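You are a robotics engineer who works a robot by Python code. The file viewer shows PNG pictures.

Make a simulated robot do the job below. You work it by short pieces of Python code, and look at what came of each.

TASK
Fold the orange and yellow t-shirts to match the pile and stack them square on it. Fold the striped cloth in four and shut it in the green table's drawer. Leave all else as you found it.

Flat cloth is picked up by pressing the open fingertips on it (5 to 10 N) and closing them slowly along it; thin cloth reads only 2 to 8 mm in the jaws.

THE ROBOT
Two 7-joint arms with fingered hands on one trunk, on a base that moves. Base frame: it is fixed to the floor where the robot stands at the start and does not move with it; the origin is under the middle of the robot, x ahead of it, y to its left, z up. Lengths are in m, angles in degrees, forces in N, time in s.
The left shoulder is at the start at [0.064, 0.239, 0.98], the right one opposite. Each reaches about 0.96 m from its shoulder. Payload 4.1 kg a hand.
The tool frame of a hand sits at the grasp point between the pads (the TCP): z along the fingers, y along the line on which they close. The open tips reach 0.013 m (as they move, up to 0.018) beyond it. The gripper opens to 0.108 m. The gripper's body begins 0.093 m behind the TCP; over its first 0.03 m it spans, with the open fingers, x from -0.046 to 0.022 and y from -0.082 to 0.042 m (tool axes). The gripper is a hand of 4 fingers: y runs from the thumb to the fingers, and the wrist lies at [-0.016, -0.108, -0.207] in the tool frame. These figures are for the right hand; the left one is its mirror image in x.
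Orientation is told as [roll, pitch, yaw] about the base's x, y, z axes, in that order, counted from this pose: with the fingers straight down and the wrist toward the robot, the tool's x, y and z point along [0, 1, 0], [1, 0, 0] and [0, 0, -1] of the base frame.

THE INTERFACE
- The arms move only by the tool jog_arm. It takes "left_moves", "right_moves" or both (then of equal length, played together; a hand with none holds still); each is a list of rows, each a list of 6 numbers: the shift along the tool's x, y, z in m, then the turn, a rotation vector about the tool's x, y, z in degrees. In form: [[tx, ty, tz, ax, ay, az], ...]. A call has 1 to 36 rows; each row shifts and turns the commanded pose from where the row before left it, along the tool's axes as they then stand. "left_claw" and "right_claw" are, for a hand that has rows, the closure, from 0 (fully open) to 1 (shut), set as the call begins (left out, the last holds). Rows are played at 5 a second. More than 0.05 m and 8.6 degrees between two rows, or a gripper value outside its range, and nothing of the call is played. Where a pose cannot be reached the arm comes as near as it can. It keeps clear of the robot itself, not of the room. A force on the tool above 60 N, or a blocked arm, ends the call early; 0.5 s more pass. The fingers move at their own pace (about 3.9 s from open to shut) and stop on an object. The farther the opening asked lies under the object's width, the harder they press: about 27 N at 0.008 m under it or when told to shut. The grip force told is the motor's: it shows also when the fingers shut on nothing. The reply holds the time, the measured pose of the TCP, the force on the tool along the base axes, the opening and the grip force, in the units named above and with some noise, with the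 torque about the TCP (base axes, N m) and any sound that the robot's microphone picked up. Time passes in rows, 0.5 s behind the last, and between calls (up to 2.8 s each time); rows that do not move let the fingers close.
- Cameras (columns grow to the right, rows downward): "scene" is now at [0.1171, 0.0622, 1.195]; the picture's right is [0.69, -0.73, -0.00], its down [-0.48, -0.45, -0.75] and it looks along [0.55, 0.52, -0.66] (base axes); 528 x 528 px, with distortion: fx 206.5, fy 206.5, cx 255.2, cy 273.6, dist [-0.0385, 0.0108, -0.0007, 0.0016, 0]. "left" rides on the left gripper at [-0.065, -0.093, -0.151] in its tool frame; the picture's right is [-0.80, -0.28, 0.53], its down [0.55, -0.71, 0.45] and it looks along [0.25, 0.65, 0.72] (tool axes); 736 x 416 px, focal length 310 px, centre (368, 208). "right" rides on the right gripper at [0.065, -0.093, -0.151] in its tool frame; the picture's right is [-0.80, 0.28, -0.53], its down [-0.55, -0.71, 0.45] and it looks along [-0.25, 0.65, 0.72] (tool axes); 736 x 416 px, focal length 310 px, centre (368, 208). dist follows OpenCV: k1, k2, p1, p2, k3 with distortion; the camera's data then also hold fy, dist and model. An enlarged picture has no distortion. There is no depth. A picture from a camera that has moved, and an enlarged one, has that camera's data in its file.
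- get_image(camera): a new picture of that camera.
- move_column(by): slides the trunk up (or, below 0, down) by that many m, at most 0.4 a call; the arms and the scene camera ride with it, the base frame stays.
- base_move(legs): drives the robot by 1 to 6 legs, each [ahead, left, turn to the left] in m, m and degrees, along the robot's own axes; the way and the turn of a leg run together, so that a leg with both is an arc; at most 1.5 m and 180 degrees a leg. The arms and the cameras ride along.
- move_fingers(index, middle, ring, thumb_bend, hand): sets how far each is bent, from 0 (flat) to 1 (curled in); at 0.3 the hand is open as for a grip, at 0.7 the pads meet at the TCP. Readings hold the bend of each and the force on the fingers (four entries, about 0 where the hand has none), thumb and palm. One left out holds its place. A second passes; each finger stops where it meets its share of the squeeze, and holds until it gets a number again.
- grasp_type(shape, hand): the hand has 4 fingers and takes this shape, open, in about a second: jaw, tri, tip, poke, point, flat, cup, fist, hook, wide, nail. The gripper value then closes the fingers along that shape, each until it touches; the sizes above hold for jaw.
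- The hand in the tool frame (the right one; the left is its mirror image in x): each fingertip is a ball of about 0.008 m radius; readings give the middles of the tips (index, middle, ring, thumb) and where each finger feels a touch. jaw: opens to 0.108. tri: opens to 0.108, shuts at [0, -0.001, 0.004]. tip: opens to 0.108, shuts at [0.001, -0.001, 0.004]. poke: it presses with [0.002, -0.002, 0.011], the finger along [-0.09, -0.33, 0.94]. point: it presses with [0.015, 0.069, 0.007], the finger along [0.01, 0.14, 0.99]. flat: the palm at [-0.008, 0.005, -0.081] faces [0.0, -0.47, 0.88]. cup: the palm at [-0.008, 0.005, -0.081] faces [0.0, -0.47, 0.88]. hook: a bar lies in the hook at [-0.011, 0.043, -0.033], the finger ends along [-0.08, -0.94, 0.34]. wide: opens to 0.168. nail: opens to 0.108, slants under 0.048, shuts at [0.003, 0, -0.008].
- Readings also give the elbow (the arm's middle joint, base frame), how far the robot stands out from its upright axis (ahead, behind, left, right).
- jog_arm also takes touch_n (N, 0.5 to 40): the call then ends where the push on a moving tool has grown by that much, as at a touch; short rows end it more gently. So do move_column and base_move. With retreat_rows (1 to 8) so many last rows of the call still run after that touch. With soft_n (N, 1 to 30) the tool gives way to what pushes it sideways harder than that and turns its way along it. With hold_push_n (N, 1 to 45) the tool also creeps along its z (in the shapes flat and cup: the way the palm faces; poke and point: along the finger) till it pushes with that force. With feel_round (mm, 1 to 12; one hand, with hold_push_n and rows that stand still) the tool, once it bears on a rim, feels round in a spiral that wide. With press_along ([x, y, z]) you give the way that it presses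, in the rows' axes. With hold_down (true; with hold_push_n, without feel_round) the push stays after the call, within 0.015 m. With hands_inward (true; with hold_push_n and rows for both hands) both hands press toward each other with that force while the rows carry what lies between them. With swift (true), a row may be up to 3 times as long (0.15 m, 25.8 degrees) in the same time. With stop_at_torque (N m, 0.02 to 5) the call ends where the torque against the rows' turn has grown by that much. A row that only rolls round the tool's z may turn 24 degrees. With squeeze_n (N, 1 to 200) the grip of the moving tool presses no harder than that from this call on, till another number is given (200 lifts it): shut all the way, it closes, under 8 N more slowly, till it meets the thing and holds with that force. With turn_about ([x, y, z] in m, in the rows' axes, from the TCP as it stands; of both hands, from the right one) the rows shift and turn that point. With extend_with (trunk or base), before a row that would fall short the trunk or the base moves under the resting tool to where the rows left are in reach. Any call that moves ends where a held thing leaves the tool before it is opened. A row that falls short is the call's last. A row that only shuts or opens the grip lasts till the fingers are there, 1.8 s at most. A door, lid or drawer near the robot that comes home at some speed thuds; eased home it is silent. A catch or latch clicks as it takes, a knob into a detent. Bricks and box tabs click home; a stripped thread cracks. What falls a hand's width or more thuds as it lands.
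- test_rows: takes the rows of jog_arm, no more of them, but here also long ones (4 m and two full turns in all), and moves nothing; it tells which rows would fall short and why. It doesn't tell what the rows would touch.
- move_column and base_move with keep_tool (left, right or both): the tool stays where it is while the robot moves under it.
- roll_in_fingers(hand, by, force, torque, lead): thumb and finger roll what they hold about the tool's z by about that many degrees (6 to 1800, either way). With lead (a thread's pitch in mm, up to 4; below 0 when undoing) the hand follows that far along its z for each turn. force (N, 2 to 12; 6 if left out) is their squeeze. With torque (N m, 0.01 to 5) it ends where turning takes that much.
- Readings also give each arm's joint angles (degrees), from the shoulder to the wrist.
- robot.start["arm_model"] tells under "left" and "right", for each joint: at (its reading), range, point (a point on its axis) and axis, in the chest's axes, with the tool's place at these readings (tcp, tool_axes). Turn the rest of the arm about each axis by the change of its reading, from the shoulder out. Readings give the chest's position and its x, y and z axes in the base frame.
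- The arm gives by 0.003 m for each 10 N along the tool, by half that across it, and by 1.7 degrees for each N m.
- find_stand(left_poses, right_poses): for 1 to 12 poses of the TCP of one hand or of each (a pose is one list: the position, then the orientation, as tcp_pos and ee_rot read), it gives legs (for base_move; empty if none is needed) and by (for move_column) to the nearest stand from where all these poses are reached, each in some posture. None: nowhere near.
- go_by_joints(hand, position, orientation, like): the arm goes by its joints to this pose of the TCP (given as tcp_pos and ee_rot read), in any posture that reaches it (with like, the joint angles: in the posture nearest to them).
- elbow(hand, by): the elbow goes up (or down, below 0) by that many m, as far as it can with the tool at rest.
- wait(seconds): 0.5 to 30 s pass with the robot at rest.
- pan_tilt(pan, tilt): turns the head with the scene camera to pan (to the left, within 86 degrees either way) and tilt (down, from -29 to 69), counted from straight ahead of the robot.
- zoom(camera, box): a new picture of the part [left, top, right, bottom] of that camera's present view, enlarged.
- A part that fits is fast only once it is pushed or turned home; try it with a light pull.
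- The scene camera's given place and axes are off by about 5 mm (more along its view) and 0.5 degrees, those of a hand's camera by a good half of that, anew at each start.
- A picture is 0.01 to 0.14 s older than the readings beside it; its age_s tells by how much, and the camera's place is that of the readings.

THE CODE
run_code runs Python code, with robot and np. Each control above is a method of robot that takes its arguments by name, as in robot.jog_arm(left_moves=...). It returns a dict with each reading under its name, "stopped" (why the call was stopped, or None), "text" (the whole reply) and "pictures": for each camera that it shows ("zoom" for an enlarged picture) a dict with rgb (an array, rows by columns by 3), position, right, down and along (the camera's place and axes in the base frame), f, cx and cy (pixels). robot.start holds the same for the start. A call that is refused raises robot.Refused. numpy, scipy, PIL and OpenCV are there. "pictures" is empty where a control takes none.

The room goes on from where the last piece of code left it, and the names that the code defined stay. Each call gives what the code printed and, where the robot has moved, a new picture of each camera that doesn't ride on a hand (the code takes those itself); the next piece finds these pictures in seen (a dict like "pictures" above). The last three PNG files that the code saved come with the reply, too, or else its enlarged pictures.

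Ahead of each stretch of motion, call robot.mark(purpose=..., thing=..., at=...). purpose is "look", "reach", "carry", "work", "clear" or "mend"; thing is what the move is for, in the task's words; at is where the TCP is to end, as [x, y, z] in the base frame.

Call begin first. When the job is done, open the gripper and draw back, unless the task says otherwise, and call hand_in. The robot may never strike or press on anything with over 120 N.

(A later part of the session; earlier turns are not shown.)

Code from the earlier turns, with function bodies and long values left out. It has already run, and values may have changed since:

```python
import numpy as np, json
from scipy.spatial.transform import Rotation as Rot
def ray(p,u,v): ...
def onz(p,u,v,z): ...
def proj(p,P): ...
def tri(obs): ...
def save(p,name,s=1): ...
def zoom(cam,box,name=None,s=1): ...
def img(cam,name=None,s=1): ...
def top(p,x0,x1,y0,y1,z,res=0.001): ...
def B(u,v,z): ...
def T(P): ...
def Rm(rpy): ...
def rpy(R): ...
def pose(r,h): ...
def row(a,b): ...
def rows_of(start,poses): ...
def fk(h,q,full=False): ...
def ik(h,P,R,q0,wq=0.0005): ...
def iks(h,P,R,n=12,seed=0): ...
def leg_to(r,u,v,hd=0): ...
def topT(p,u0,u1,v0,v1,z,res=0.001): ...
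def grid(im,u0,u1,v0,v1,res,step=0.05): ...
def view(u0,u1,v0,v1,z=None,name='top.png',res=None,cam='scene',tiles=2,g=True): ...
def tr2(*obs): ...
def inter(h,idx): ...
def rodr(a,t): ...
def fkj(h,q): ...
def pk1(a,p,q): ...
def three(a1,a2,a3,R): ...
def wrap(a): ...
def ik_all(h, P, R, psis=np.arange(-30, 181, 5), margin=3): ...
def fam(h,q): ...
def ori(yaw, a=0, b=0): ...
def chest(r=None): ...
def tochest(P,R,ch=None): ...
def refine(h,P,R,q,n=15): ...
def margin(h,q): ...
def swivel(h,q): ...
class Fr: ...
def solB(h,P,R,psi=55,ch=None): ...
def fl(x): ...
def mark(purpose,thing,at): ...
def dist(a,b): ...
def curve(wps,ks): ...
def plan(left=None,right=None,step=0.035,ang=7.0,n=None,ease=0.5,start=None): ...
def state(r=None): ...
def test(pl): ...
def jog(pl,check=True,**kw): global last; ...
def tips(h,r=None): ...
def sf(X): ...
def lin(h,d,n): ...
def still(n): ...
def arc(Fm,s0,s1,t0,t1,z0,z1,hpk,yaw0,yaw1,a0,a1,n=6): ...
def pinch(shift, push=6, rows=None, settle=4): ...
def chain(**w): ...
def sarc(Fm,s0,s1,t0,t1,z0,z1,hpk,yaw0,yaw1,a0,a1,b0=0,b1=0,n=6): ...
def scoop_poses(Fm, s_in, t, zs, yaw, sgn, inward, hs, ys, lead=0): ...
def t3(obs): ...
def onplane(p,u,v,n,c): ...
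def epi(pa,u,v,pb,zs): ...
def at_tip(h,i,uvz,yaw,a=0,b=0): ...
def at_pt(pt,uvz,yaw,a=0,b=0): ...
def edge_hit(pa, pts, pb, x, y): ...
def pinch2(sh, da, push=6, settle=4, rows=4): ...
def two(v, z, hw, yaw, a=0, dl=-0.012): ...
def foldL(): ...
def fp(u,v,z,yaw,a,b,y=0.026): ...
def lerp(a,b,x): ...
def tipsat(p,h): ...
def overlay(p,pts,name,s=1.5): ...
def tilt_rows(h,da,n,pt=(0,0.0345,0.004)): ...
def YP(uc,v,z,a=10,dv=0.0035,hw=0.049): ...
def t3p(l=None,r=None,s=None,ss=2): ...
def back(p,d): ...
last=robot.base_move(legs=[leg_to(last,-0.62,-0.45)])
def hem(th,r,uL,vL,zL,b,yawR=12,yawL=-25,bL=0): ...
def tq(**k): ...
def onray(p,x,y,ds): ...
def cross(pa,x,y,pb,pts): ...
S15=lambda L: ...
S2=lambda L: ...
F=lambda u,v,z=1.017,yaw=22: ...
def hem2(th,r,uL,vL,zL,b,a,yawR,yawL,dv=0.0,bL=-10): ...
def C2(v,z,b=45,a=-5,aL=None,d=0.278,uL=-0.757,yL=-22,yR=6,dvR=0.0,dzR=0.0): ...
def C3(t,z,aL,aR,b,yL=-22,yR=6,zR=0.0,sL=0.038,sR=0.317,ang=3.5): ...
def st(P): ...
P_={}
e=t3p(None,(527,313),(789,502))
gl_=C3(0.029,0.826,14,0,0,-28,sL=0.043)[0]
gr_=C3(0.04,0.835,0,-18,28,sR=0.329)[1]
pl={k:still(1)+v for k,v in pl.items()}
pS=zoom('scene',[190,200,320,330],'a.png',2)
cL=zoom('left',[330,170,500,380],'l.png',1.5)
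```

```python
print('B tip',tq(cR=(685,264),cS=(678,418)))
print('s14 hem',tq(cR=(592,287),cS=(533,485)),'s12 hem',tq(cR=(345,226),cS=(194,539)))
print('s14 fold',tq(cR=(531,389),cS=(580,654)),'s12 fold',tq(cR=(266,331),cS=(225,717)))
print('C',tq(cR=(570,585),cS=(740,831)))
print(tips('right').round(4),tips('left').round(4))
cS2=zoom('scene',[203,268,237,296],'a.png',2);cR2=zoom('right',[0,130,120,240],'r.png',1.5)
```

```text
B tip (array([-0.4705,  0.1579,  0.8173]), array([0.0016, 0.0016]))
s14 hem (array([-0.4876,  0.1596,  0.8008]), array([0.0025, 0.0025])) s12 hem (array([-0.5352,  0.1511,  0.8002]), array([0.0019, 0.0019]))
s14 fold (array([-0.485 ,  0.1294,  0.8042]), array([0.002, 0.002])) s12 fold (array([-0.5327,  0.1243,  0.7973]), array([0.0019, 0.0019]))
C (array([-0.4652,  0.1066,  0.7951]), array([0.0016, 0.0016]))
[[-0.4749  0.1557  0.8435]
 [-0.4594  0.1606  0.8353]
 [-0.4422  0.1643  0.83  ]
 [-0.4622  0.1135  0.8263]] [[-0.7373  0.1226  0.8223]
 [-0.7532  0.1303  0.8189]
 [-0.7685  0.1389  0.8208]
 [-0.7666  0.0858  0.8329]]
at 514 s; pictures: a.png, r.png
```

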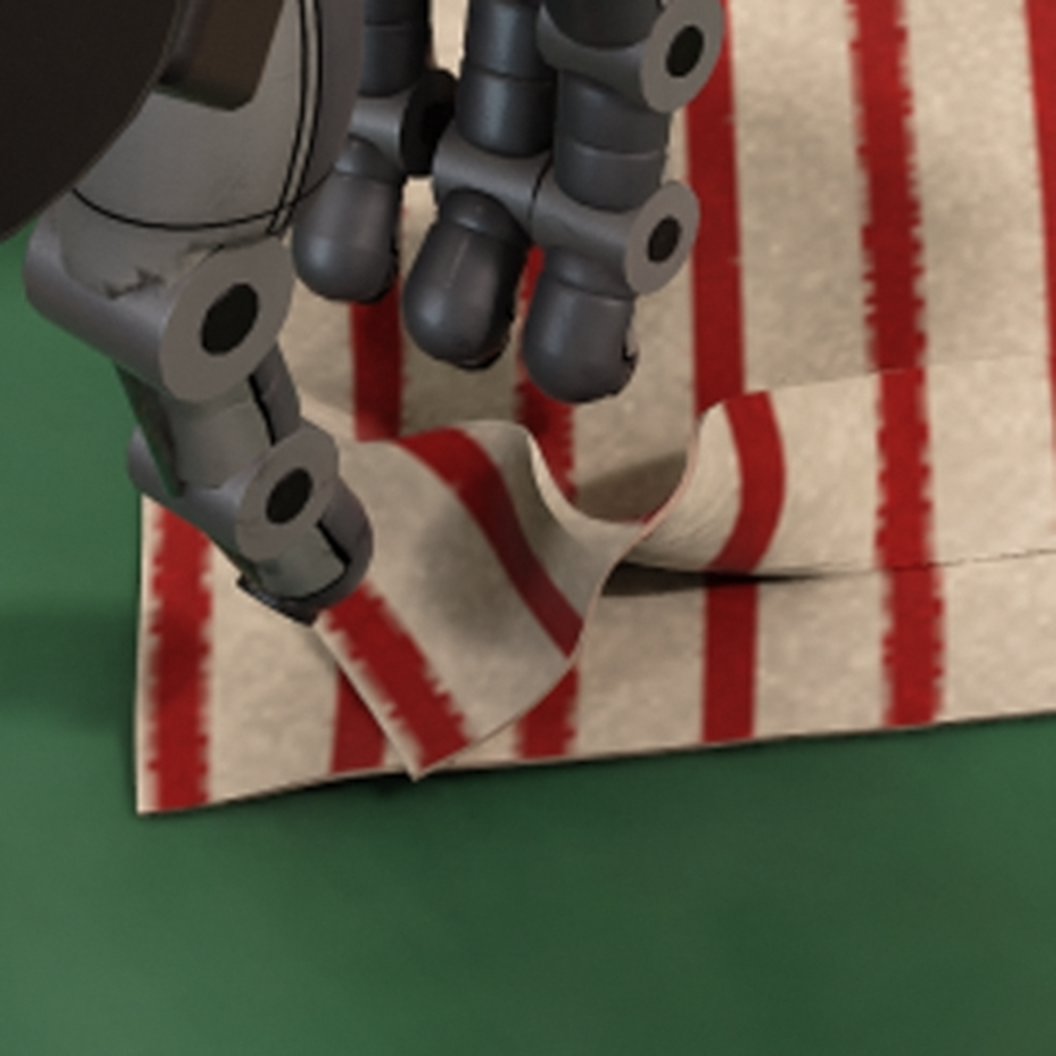

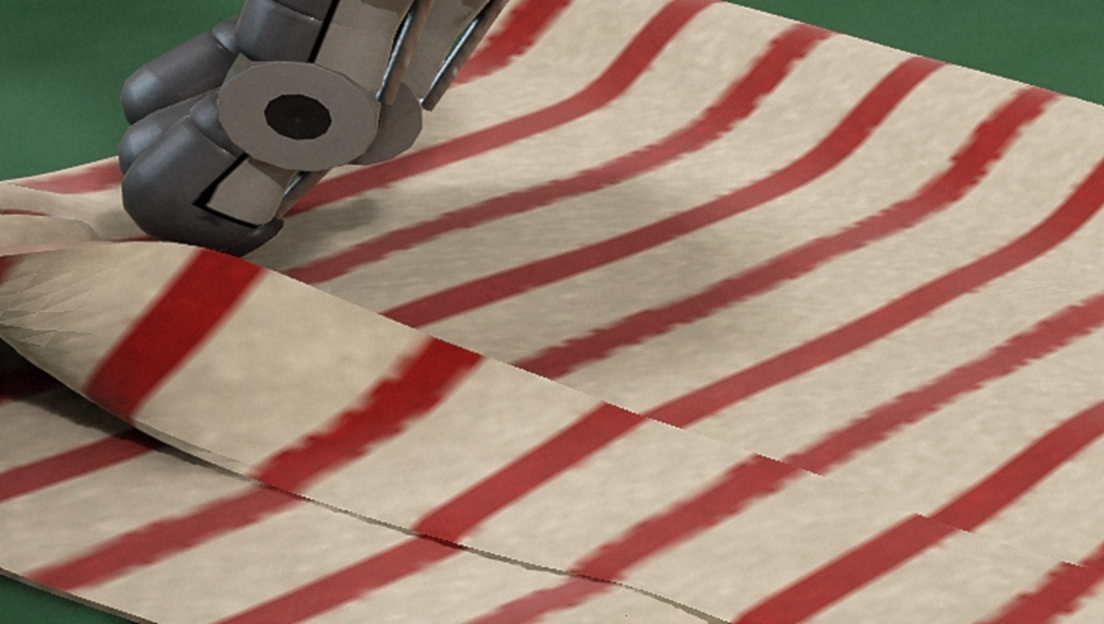

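```python
def tq2(l,s): return t3([(cL,l[0]/1.5,l[1]/1.5),(cS2,s[0]/2,s[1]/2)])
for nm,l,s in [('D',(525,599),(137,814)),('A',(610,447),(418,778)),('s1',(610,415),(452,753)),('s2',(604,314),(575,640)),('s3',(580,230),(648,520)),('s4',(532,148),(745,394)),('s5',(548,72),(900,370)),('ridge',(465,264),(505,422)),('index',(435,205),(580,345)),('middle',(372,250),(460,308)),('lower s4',(688,272),(728,741))]:
    print(nm,tq2(l,s))
print('s4 R',t3([(cL,532/1.5,148/1.5),(cR2,230/1.5,257/1.5)]),'s5 R',t3([(cL,548/1.5,72/1.5),(cR2,455/1.5,345/1.5)]))
```

```text
D (array([-0.794 ,  0.0638,  0.8029]), array([0.003, 0.003]))
A (array([-0.7581,  0.0652,  0.8106]), array([0.002, 0.002]))
s1 (array([-0.7534,  0.0681,  0.8123]), array([0.0024, 0.0024]))
s2 (array([-0.7376,  0.0775,  0.8246]), array([0.0018, 0.0018]))
s3 (array([-0.7276,  0.0866,  0.8387]), array([0.0016, 0.0016]))
s4 (array([-0.7181,  0.1052,  0.837 ]), array([0.0001, 0.0001]))
s5 (array([-0.7003,  0.1175,  0.8233]), array([0.0001, 0.0001]))
ridge (array([-0.7456,  0.0994,  0.8421]), array([0.0022, 0.0022]))
index (array([-0.7389,  0.114 ,  0.8367]), array([0.0013, 0.0013]))
middle (array([-0.7537,  0.1178,  0.84  ]), array([0.0016, 0.0016]))
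lower s4 (array([-0.7199,  0.0716,  0.8089]), array([0.0017, 0.0017]))
s4 R (array([-0.7149,  0.1151,  0.8216]), array([0.0038, 0.0038])) s5 R (array([-0.6963,  0.1266,  0.8102]), array([0.0033, 0.0033]))
at 514 s; pictures: none, as the robot has not moved
```

```python
print('index',tq(cR=(674,134),cS=(642,297)),'middle',tq(cR=(757,192),cS=(750,308)),tips('right')[:2].round(4))
print(st((-0.716,0.114)),st((-0.718,0.098)),st((-0.697,0.124)))
for nm,x,y in [('lower s4 edge',728,741),('lower s5 edge',915,724),('fold s4',732,572),('fold s5',908,567)]: 
    q=T(onz(cS2,x/2,y/2,0.802));print(nm,q.round(4),st(q))
```

```text
index (array([-0.4781,  0.1605,  0.8414]), array([0.0016, 0.0016])) middle (array([-0.4623,  0.1641,  0.8334]), array([0.0015, 0.0015])) [[-0.4749  0.1557  0.8435]
 [-0.4594  0.1606  0.8353]]
[0.0824 0.0344] [0.0795 0.0186] [0.102  0.0432]
lower s4 edge [-0.7223  0.0744  0.802 ] [ 0.0737 -0.0047]
lower s5 edge [-0.6983  0.0767  0.802 ] [ 0.0978 -0.0039]
fold s4 [-0.7234  0.0998  0.802 ] [0.0741 0.0207]
fold s5 [-0.7004  0.1003  0.802 ] [0.0972 0.0198]
at 514 s; pictures: none, as the robot has not moved
```

```python
yB=0.0175
RB=lambda z,yaw=-37,a=4,b=0: at_pt((0.009,yB,0.004),(-0.463,0.165,z),yaw,a,b)
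LS=lambda u,v,z,yaw=15,a=12,b=0: fp(u,v,z,yaw,a,b,0.0245)
Lw=[LS(-0.738,0.132,0.846,-15,13,-5),LS(-0.711,0.140,0.84,10,12,-1),LS(-0.707,0.139,0.8122)]
Rw=[RB(0.85,-12,-8,16),RB(0.84,-32,2,4),RB(0.8115)]
print(chain(left=Lw,right=Rw))
mark('mend','striped cloth',Rw[-1])
jog(plan(left=Lw,right=Rw,step=0.014,ang=6.5),right_claw=0.83)
print(tips('left').round(4),tips('right').round(4))
cR=zoom('right',[260,180,440,340],'r.png',1.5);cL=zoom('left',[280,150,480,350],'l.png',1.5);pS=zoom('scene',[190,200,320,330],'a.png',2)
```

```text
3 rows: ok
True
12 rows: ok
L uvz [-0.701   0.1167  0.8216] yaw 15 a 12 F [0.5, -3.0, 1.0] w 0.0322 gf 0.0 ff [0.1, 0.0, 0.1, 0.0, 0.1, 0.0] q [22, 14, -42, 101, 2, -96, 64]
R uvz [-0.4659  0.146   0.8167] yaw -37 a 4 F [-0.8, 0.0, 0.8] w 0.0187 gf 0.0 ff [0.0, 0.0, 0.1, 0.0, 0.0, 0.0] q [23, 16, -43, 96, -6, -98, 82]
t 517.3 stopped None {"left joints allow a turn about the tool's z of": [250.0, -20.0], "right joints allow a turn about the tool's z of": [10.0, -270.0]} chest z 1.2993
[[-0.699   0.1398  0.8137]
 [-0.7163  0.1351  0.8127]
 [-0.7331  0.1315  0.8171]
 [-0.6953  0.0929  0.8242]] [[-0.4632  0.1643  0.8111]
 [-0.448   0.1531  0.8111]
 [-0.433   0.1428  0.8153]
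 [-0.4754  0.1306  0.8152]]
at 517 s; pictures: scene, r.png, l.png, a.png
```

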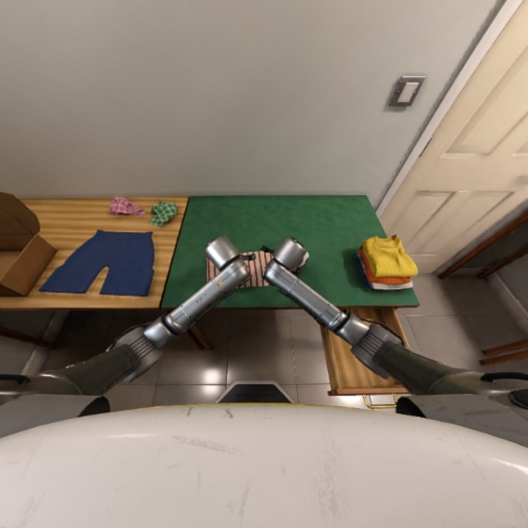

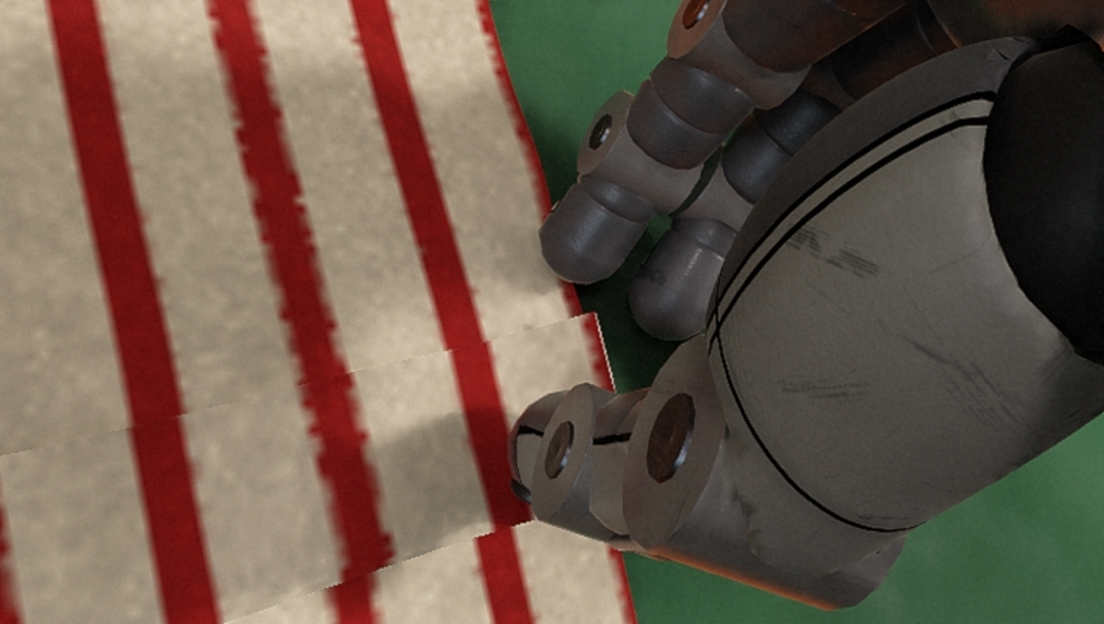

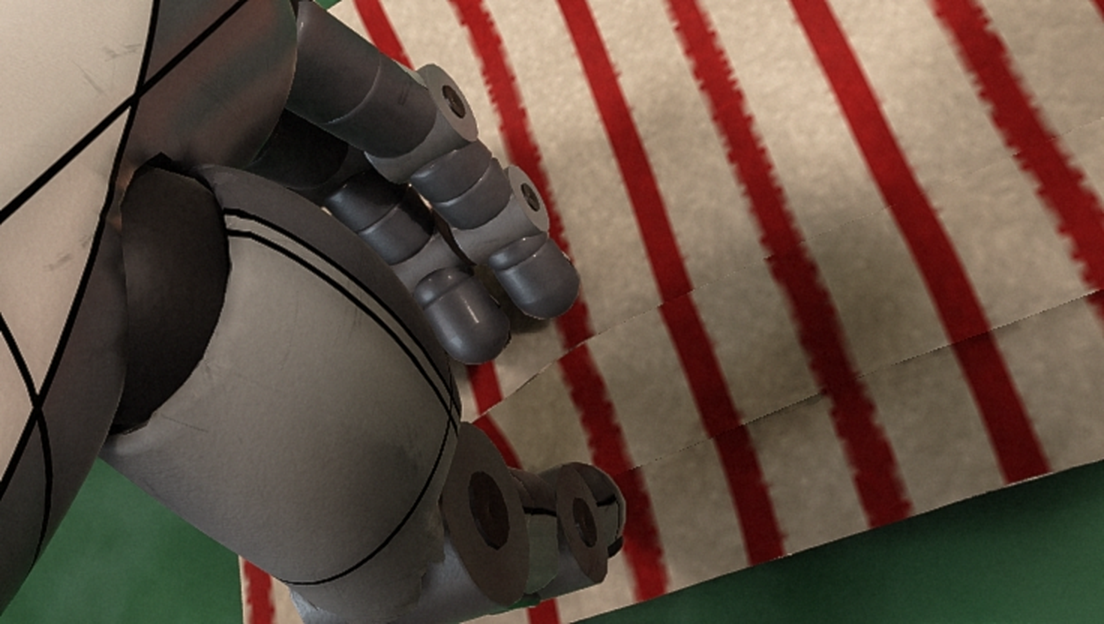

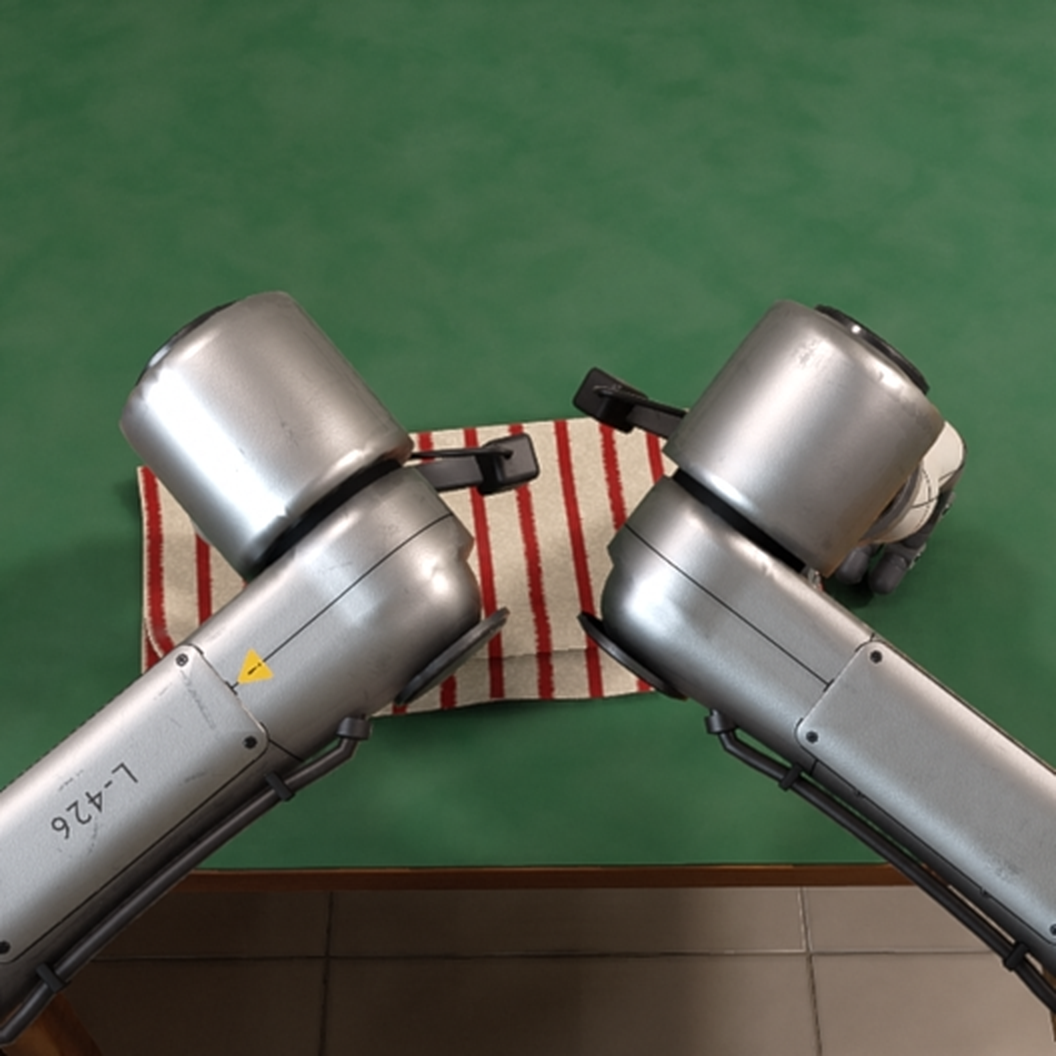

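```python
P0,R0=pose(last,'right')
gR=(P0-R0[:,1]*0.007+np.array([0,0,-0.0005]),R0)
Lw=[LS(-0.708,0.112,0.8118),LS(-0.711,0.087,0.8112,10,12,-2)]
pl=plan(left=Lw,n=7,ease=0.3);pl['right_moves']=plan(right=[gR],n=3,ease=0)['right_moves']+still(4)
mark('mend','striped cloth',Lw[-1])
jog(pl,right_claw=1)
print(tips('left').round(4),tips('right').round(4))
cR=zoom('right',[260,180,440,340],'r.png',1.5);cL=zoom('left',[280,170,520,400],'l.png',1.5);pR=img('right','a.png',1.5)
```

```text
7 rows: ok
L uvz [-0.7076  0.0638  0.8204] yaw 10 a 12 F [1.8, -0.4, -0.2] w 0.0322 gf 0.0 ff [0.1, 0.0, 0.0, 0.0, 0.0, 0.0] q [15, 16, -44, 111, 2, -96, 62]
R uvz [-0.47    0.1404  0.8167] yaw -37 a 4 F [-0.8, 0.2, 0.7] w 0.0 gf 27.4 ff [0.0, 0.0, 0.1, 0.0, 0.0, 0.0] q [23, 15, -44, 97, -6, -98, 82]
t 519.2 stopped None {"left joints allow a turn about the tool's z of": [250.0, -30.0], "right joints allow a turn about the tool's z of": [50.0, -270.0]} chest z 1.2993
[[-0.7036  0.0868  0.8128]
 [-0.7212  0.0835  0.8111]
 [-0.7383  0.0811  0.8148]
 [-0.7038  0.0397  0.823 ]] [[-0.4778  0.1493  0.8114]
 [-0.4641  0.1331  0.8134]
 [-0.4474  0.1236  0.8173]
 [-0.4728  0.1394  0.814 ]]
at 519 s; pictures: scene, r.png, l.png, a.png
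```

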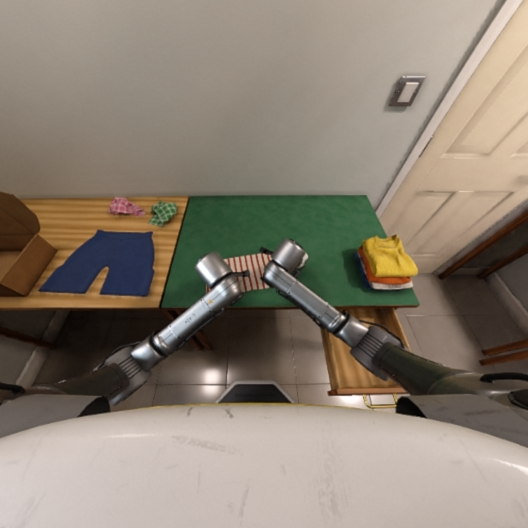

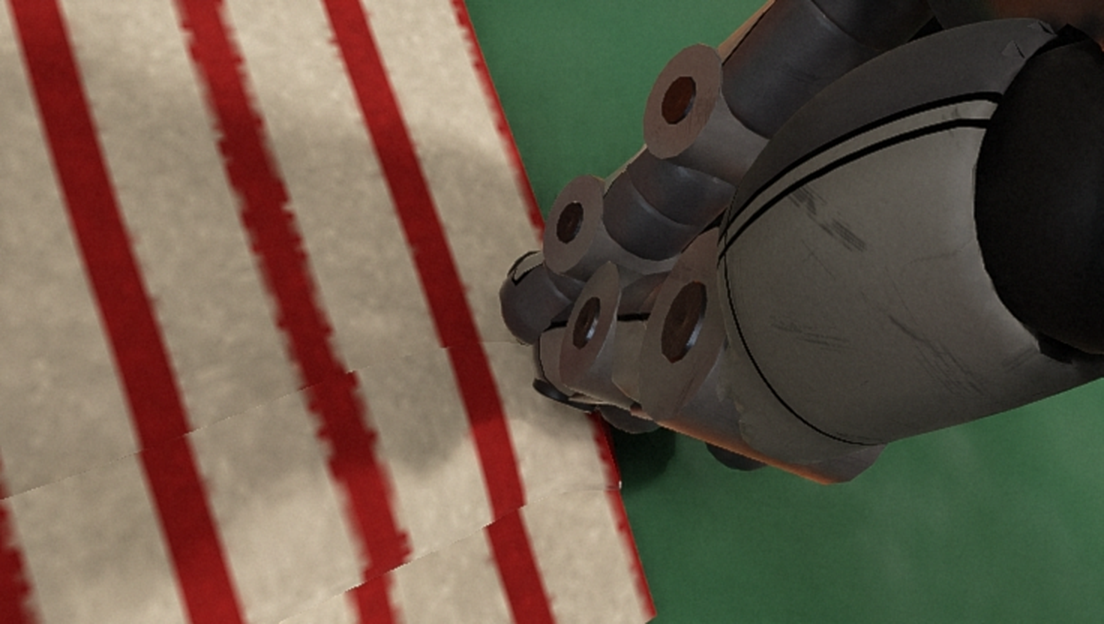

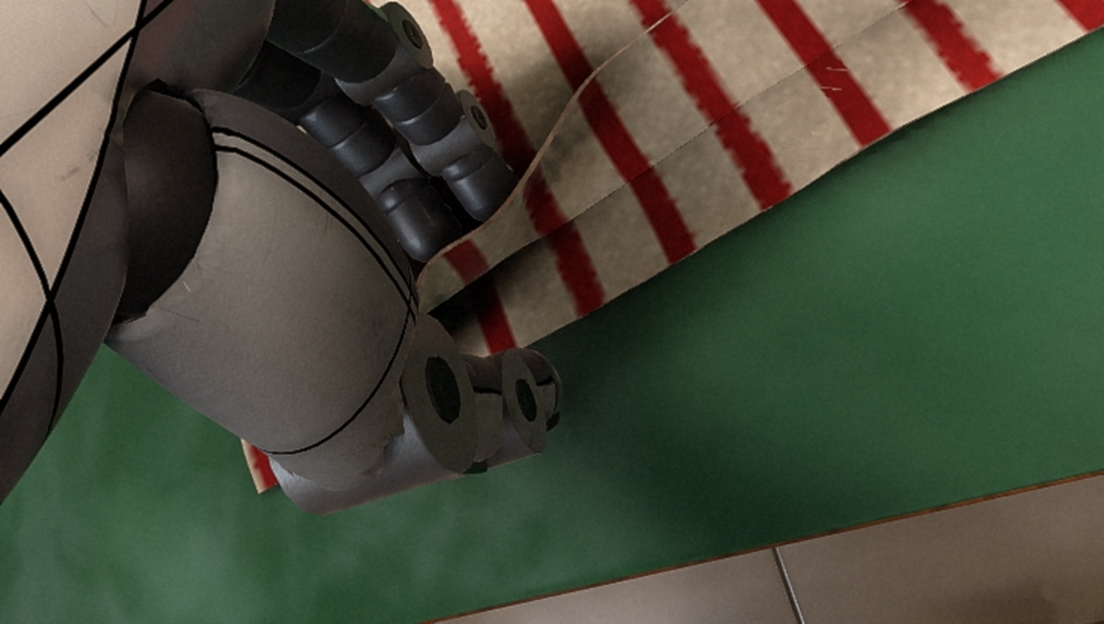

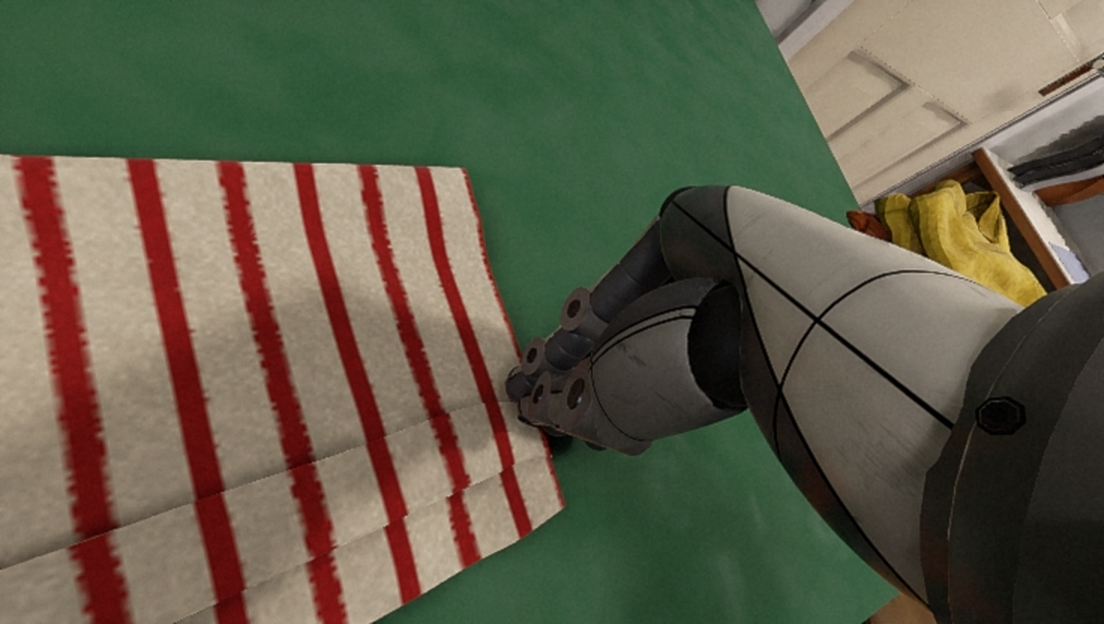

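```python
pL=img('left','l.png',1.5)
for nm,x,y in [('D',258,493),('s4 edge',500,352),('s6 edge',682,258),('s8 edge',876,140),('fold s6',640,172),('fold s8',820,58),('table',1100,473)]:
    q=T(onz(cL,x/1.5,y/1.5,0.801));print(nm,q.round(4),st(q))
for nm,x,y in [('C',565,506),('crease R',466,168)]:
    q=T(onz(pR,x/1.5,y/1.5,0.801 if nm=='C' else 0.81));print(nm,q.round(4),st(q))
pS=zoom('scene',[190,220,310,320],'a.png',2)
```

```text
D [-0.7866  0.0365  0.801 ] [ 0.0072 -0.0387]
s4 edge [-0.7136  0.0507  0.801 ] [ 0.081  -0.0289]
s6 edge [-0.6663  0.0577  0.801 ] [ 0.1286 -0.0248]
s8 edge [-0.6201  0.0678  0.801 ] [ 0.1753 -0.0176]
fold s6 [-0.6688  0.0795  0.801 ] [ 0.1275 -0.0029]
fold s8 [-0.6229  0.0893  0.801 ] [0.1738 0.0041]
table [-0.6118  0.0003  0.801 ] [ 0.1795 -0.0855]
C [-0.4617  0.1029  0.801 ] [0.3356 0.0078]
crease R [-0.4812  0.2605  0.81  ] [0.3257 0.1663]
at 519 s; pictures: l.png, a.png
```

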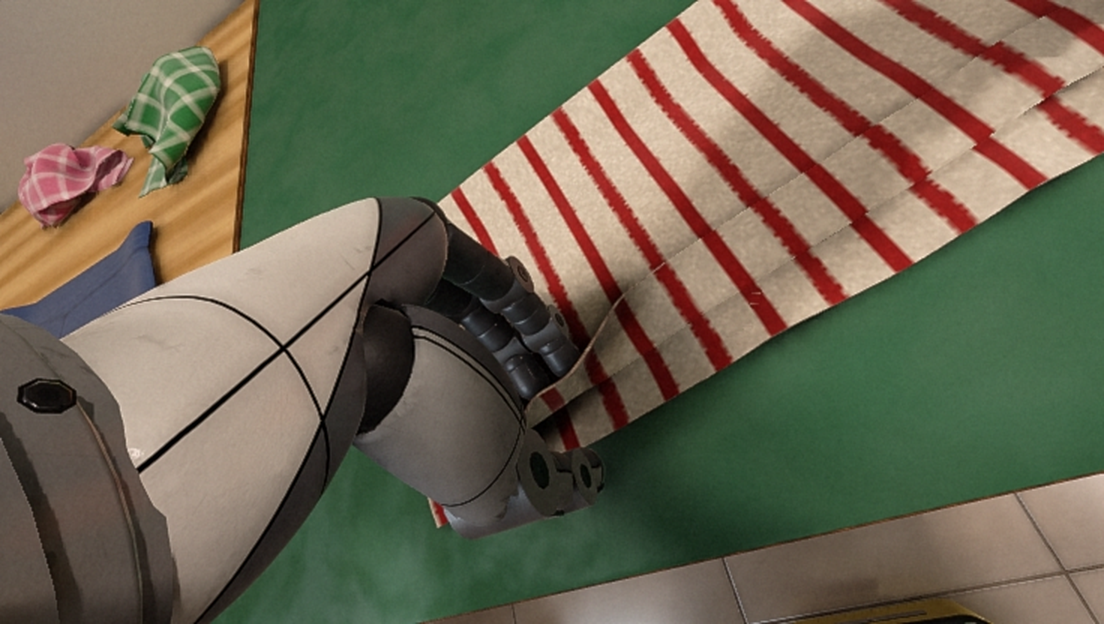

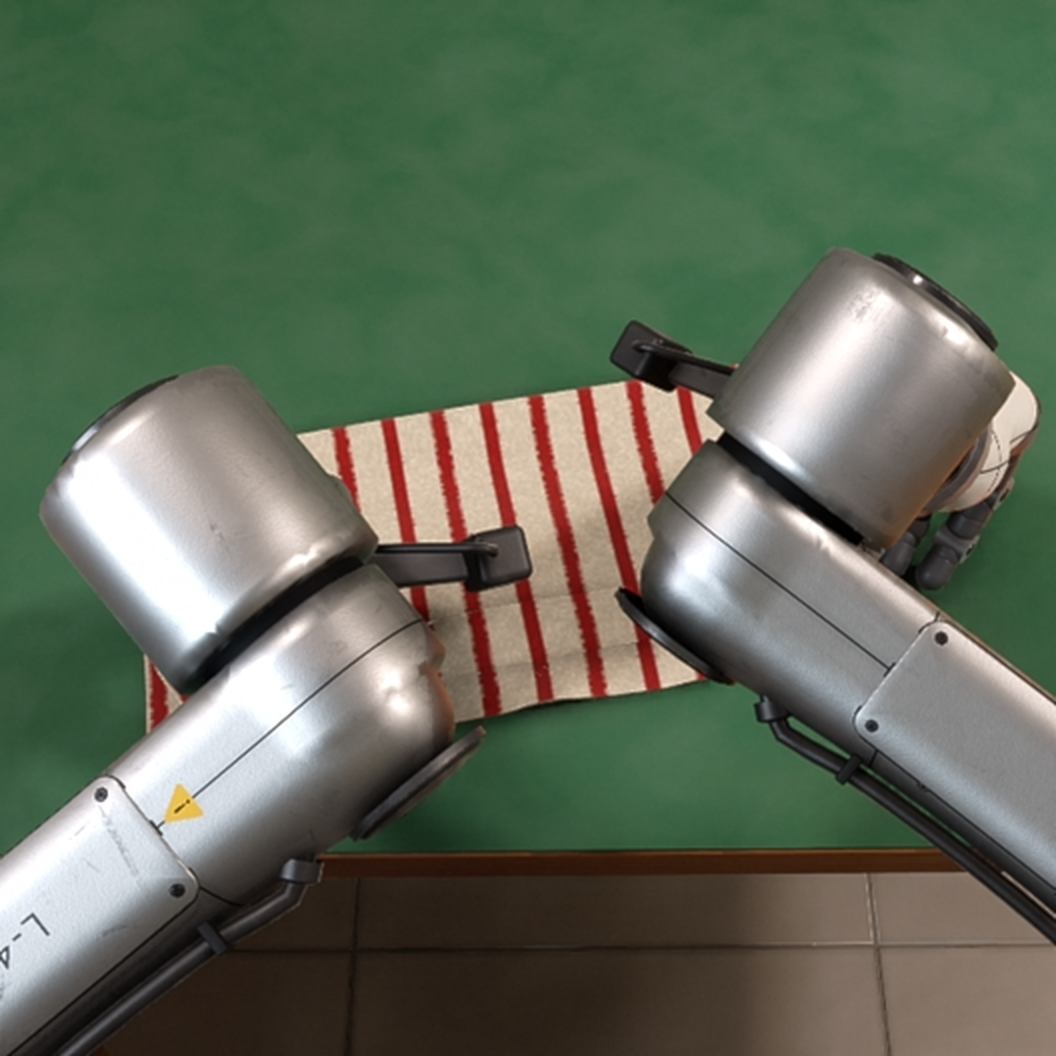

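```python
P0,R0=pose(last,'left')
mark('mend','striped cloth',(P0,R0))
g=(P0+R0[:,1]*0.014+np.array([0,0,0.0045]),R0@Rot.from_euler('x',-6,degrees=True).as_matrix())
pl=plan(left=[g],n=5,ease=0);pl['left_moves']+=still(3)
jog(pl,left_claw=1)
print(tips('left').round(4))
zoom('left',[280,170,520,400],'a.png',1.5)
D2=np.array([-0.7866,0.0365]);a2=np.radians(11.5);e2=np.array([np.cos(a2),np.sin(a2)]);n2=np.array([-e2[1],e2[0]])
def st2(P): d=np.array(P[:2])-D2;return np.array([d@e2,d@n2]).round(4)
def pinchpt(h,pt): P,R=pose(last,h);return T(P+R@np.array(pt))
print(st2(pinchpt('left',(0,0,0.004))),st2(pinchpt('right',(0.005,0,0.004))))
def C4(sL,tL,zL,sR,tR,zR,yL=10,yR=-30,aL=0,aR=0,bL=0,bR=0):
    l=D2+sL*e2+tL*n2;r=D2+sR*e2+tR*n2
    return at_pt((0,0,0.004),(l[0],l[1],zL),yL,aL,bL),at_pt((0.005,0,0.004),(r[0],r[1],zR),yR,aR,bR)
```

```text
8 rows: ok
L uvz [-0.7097  0.0775  0.8216] yaw 10 a 6 F [1.2, -0.3, 0.6] w 0.0 gf 27.6 ff [0.1, 0.0, 0.0, 0.0, 0.0, 0.1] q [14, 17, -46, 111, -4, -91, 63]
R uvz [-0.4701  0.1403  0.8168] yaw -37 a 4 F [-0.9, 0.2, 0.6] w 0.0 gf 27.1 ff [0.0, 0.1, 0.0, 0.1, 0.1, 0.1] q [23, 15, -44, 97, -6, -98, 82]
t 521.3 stopped None {'left_mean force': [1.12, -0.4, 0.52], 'right_mean force': [-0.87, 0.21, 0.59], "left joints allow a turn about the tool's z of": [260.0, -30.0]} chest z 1.2993
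[[-0.6998  0.0805  0.8178]
 [-0.7197  0.0782  0.8153]
 [-0.7375  0.073   0.8206]
 [-0.7073  0.0668  0.8181]]
[0.0837 0.0244] [0.3273 0.0422]
at 522 s; pictures: scene, a.png
```

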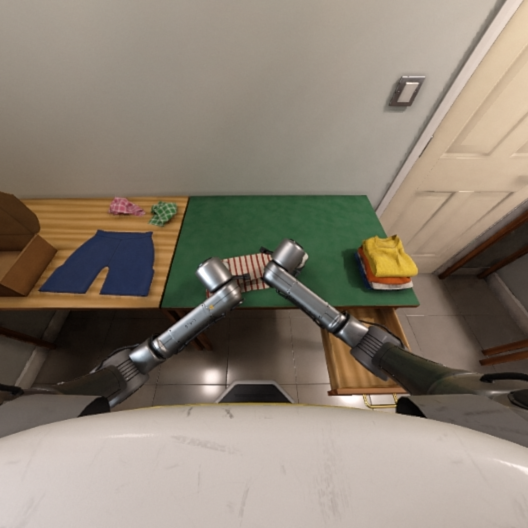

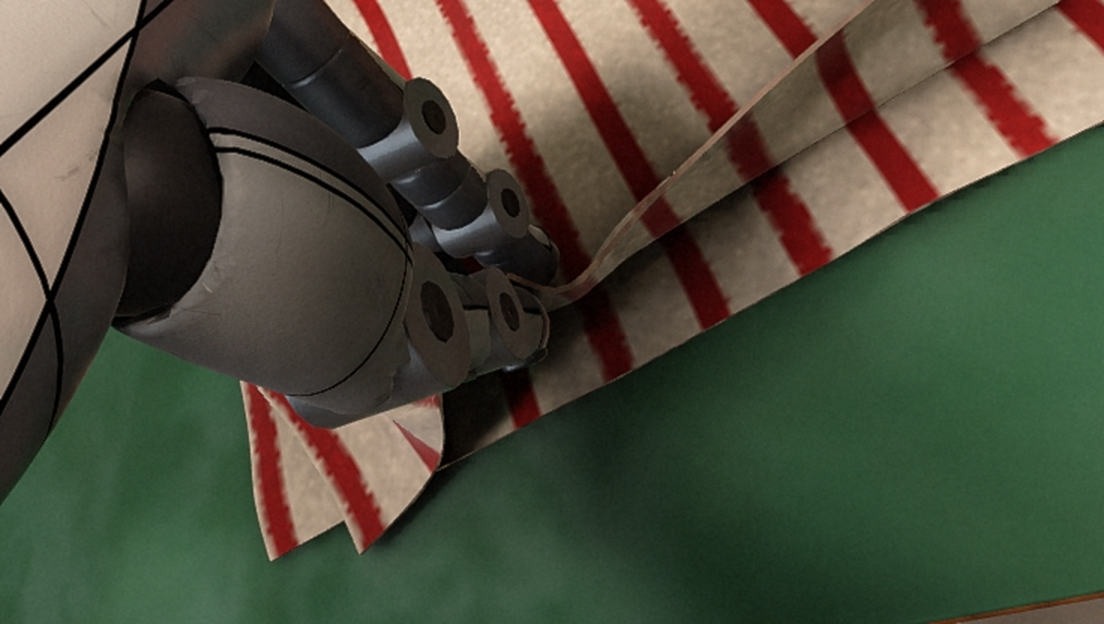

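```python
w=[C4(0.082,0.028,0.832,0.3275,0.038,0.83,9,-24,3,0,-3,4),C4(0.081,0.034,0.848,0.328,0.035,0.848,6,-10,0,-5,-6,10)]
mark('mend','striped cloth',w[-1][1])
jog(plan(left=[x[0] for x in w],right=[x[1] for x in w],step=0.01,ang=5))
pL=img('left','l.png',1.5);pR=img('right','r.png',1.5);pS=zoom('scene',[190,220,310,320],'a.png',2)
```

```text
7 rows: ok
L uvz [-0.7142  0.0859  0.8522] yaw 6 a 0 F [-0.3, -1.6, -1.0] w 0.0 gf 27.4 ff [0.0, 0.1, 0.0, 0.1, 0.0, 0.0] q [14, 21, -46, 116, -5, -86, 62]
R uvz [-0.4659  0.1349  0.8513] yaw -10 a -5 F [0.5, 2.0, -0.3] w 0.0 gf 3.0 ff [0.0, 0.0, 0.0, 0.0, 0.0, 0.1] q [17, 30, -46, 112, -2, -74, 70]
t 523.4 stopped None {"left joints allow a turn about the tool's z of": [320.0, -60.0], "right joints allow a turn about the tool's z of": [80.0, -80.0]} chest z 1.2996
at 524 s; pictures: scene, l.png, r.png, a.png
```

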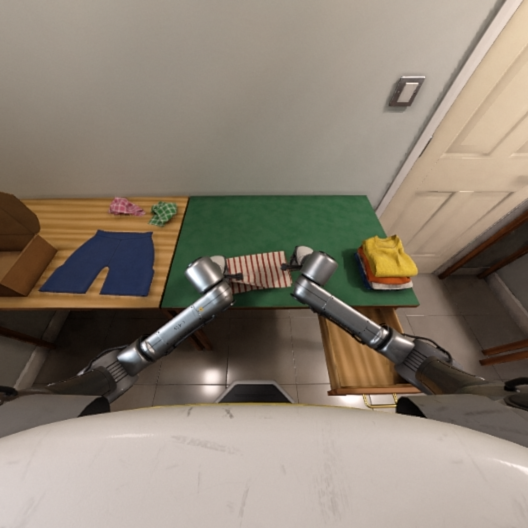

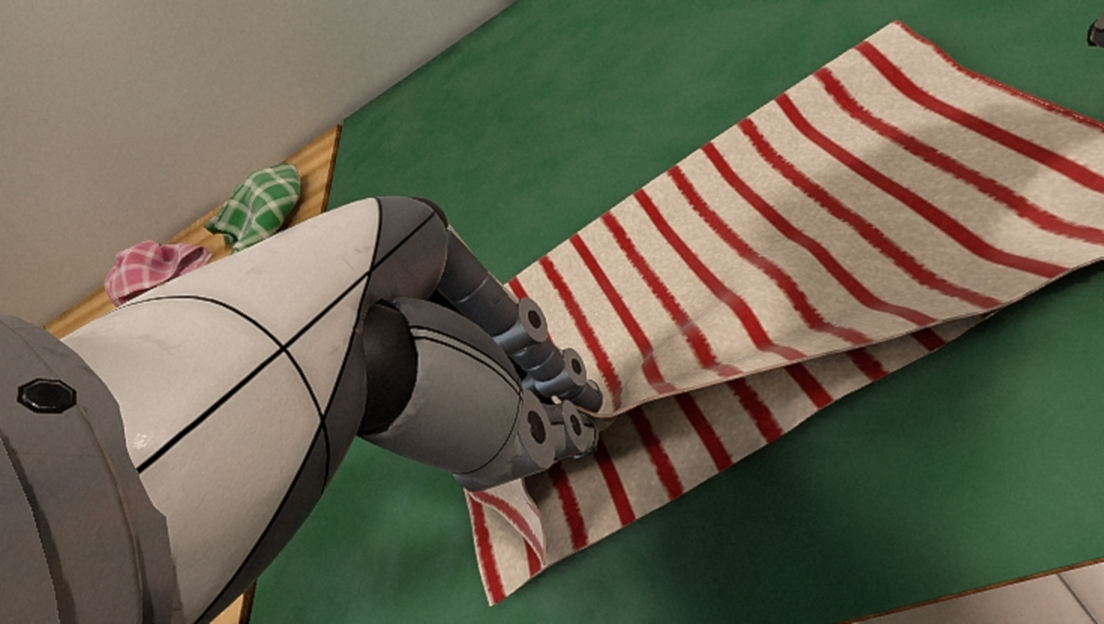

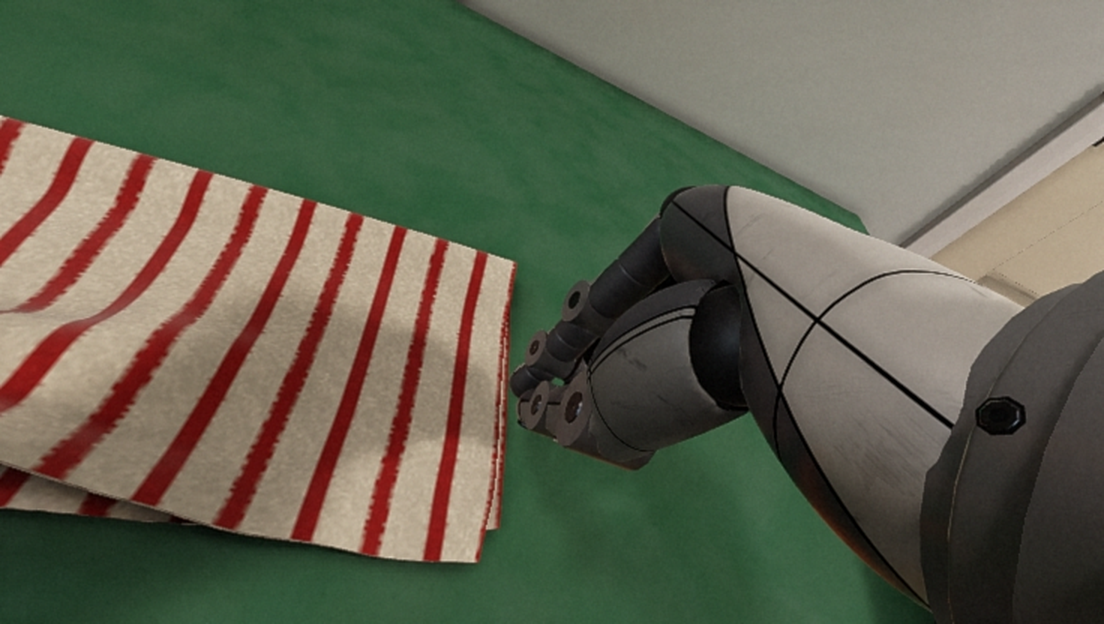

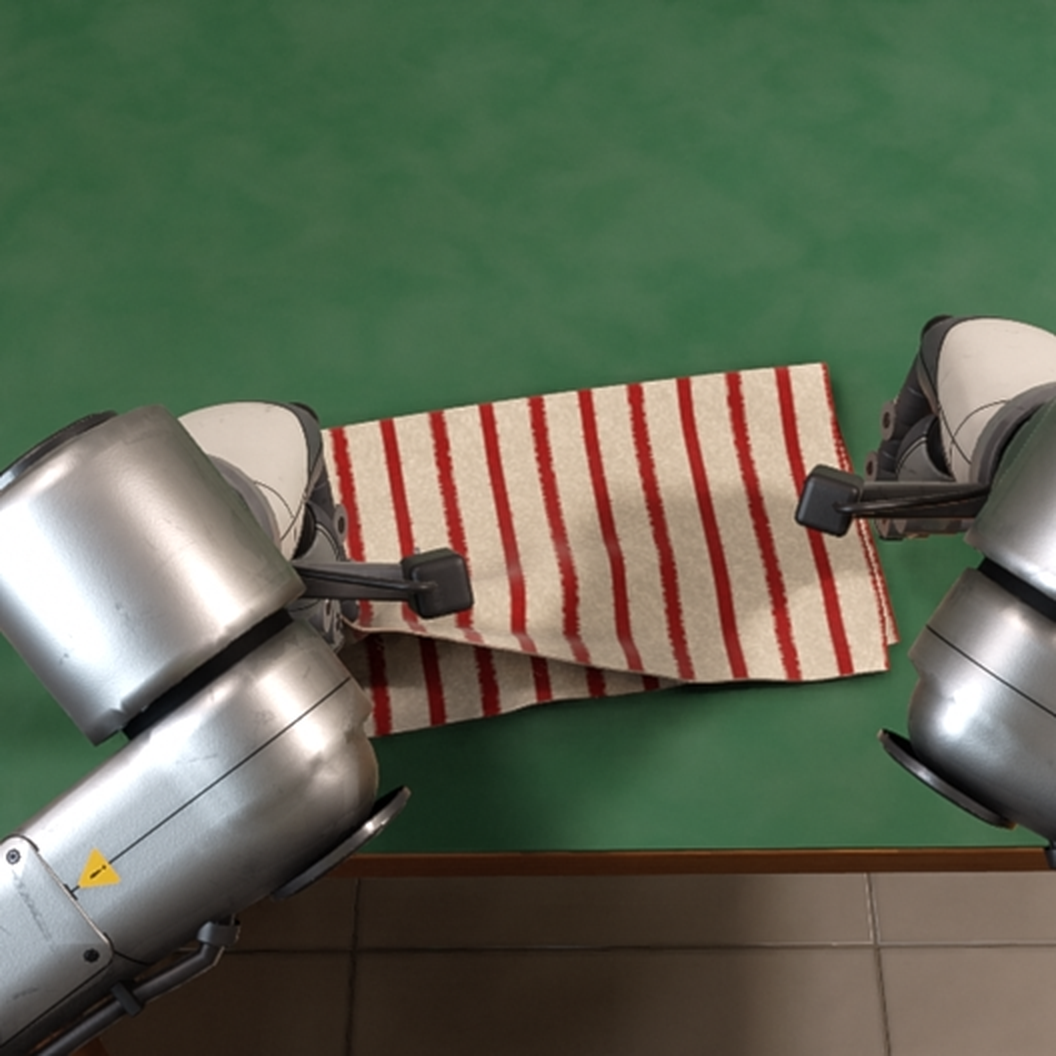

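```python
cL=zoom('left',[270,250,470,416],'l.png',1.5)
for nm,x,y in [('D',491,605),('A',546,567),('s4 edge',630,522),('s8 edge',826,403),('crease s6',575,238)]:
    q=T(onz(pL,x/1.5,y/1.5,0.801 if 'cre' not in nm else 0.81));print(nm,q.round(4),st2(q))
for nm,x,y in [('C',502,528),('B',478,563),('crease R',517,263)]:
    q=T(onz(pR,x/1.5,y/1.5,0.802 if 'cre' not in nm else 0.81));print(nm,q.round(4),st2(q))
pR2=zoom('right',[0,100,400,416],'r.png',1.5)
```

```text
D [-0.7851  0.0363  0.801 ] [ 0.0014 -0.0005]
A [-0.7552  0.044   0.801 ] [0.0322 0.0011]
s4 edge [-0.7125  0.0504  0.801 ] [ 0.0754 -0.0012]
s8 edge [-0.6199  0.0691  0.801 ] [ 0.1699 -0.0013]
crease s6 [-0.6943  0.214   0.81  ] [0.1258 0.1555]
C [-0.4612  0.1033  0.802 ] [0.3322 0.0006]
B [-0.4689  0.0882  0.802 ] [ 0.3217 -0.0127]
crease R [-0.4812  0.257   0.81  ] [0.3433 0.1552]
at 524 s; pictures: l.png, r.png
```

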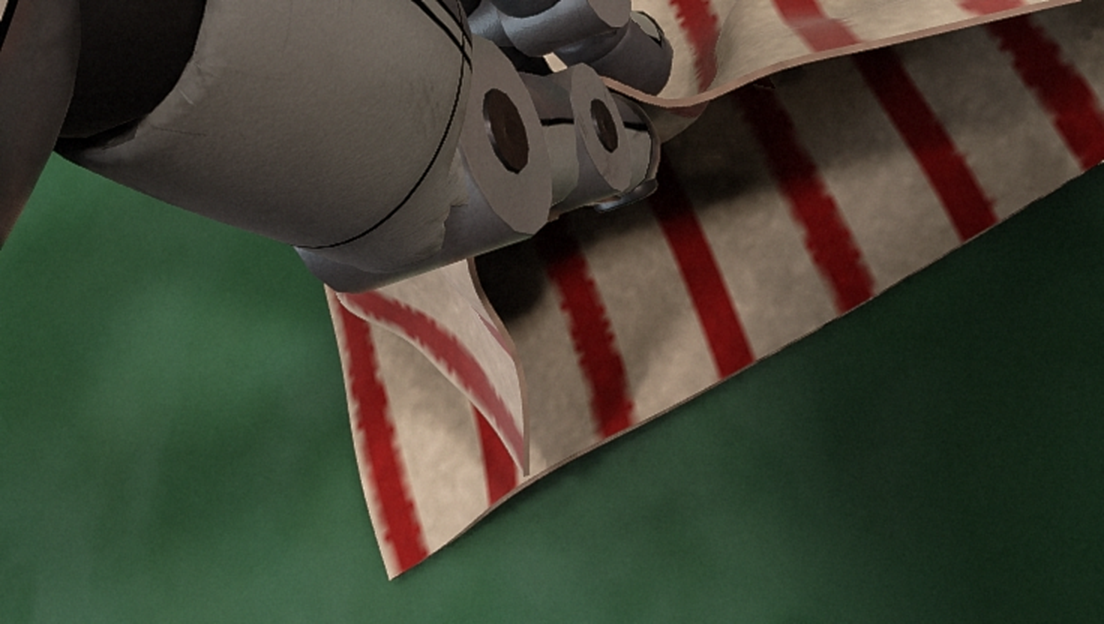

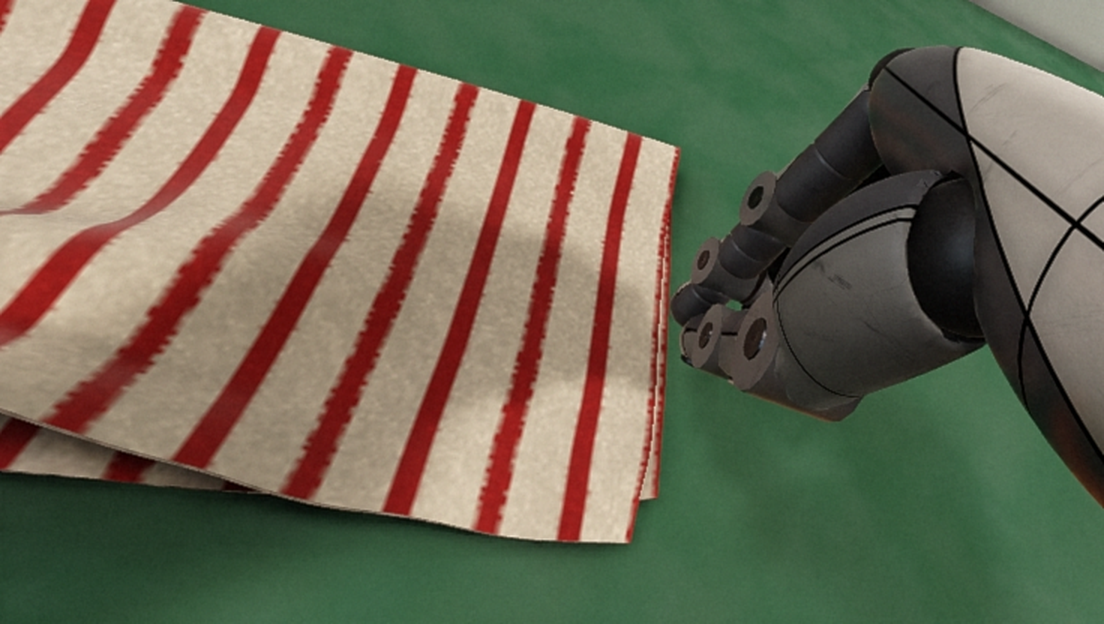

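```python
w=[C4(0.08,0.036,0.853,0,0,0,4,0,-10,0,14)[0],C4(0.079,0.034,0.853,0,0,0,4,0,-22,0,34)[0]]
w2=[C4(0.079,0.01,0.83,0,0,0,6,0,-25,0,28)[0]]
print(chain(left=w+w2))
mark('mend','striped cloth',w2[-1])
jog(plan(left=w,step=0.01,ang=6))
pL=img('left','l.png',1.5);pR=img('right','r.png',1.5);pS=zoom('scene',[190,220,310,320],'a.png',2)
```

```text
3 rows: ok
True
9 rows: ok
L uvz [-0.7137  0.0857  0.855 ] yaw 4 a -22 F [-0.1, -1.6, 1.0] w 0.0 gf 26.9 ff [0.0, 0.0, 0.0, 0.0, 0.0, 0.0] q [21, 13, -66, 95, -43, -103, 61]
R uvz [-0.466   0.1349  0.851 ] yaw -10 a -5 F [0.1, 1.5, -0.2] w 0.0 gf 2.8 ff [0.0, 0.0, 0.1, 0.0, 0.0, 0.1] q [17, 30, -46, 112, -2, -74, 70]
t 527.2 stopped None {"left joints allow a turn about the tool's z of": [200.0, -40.0]} chest z 1.2993
at 527 s; pictures: scene, l.png, r.png, a.png
```

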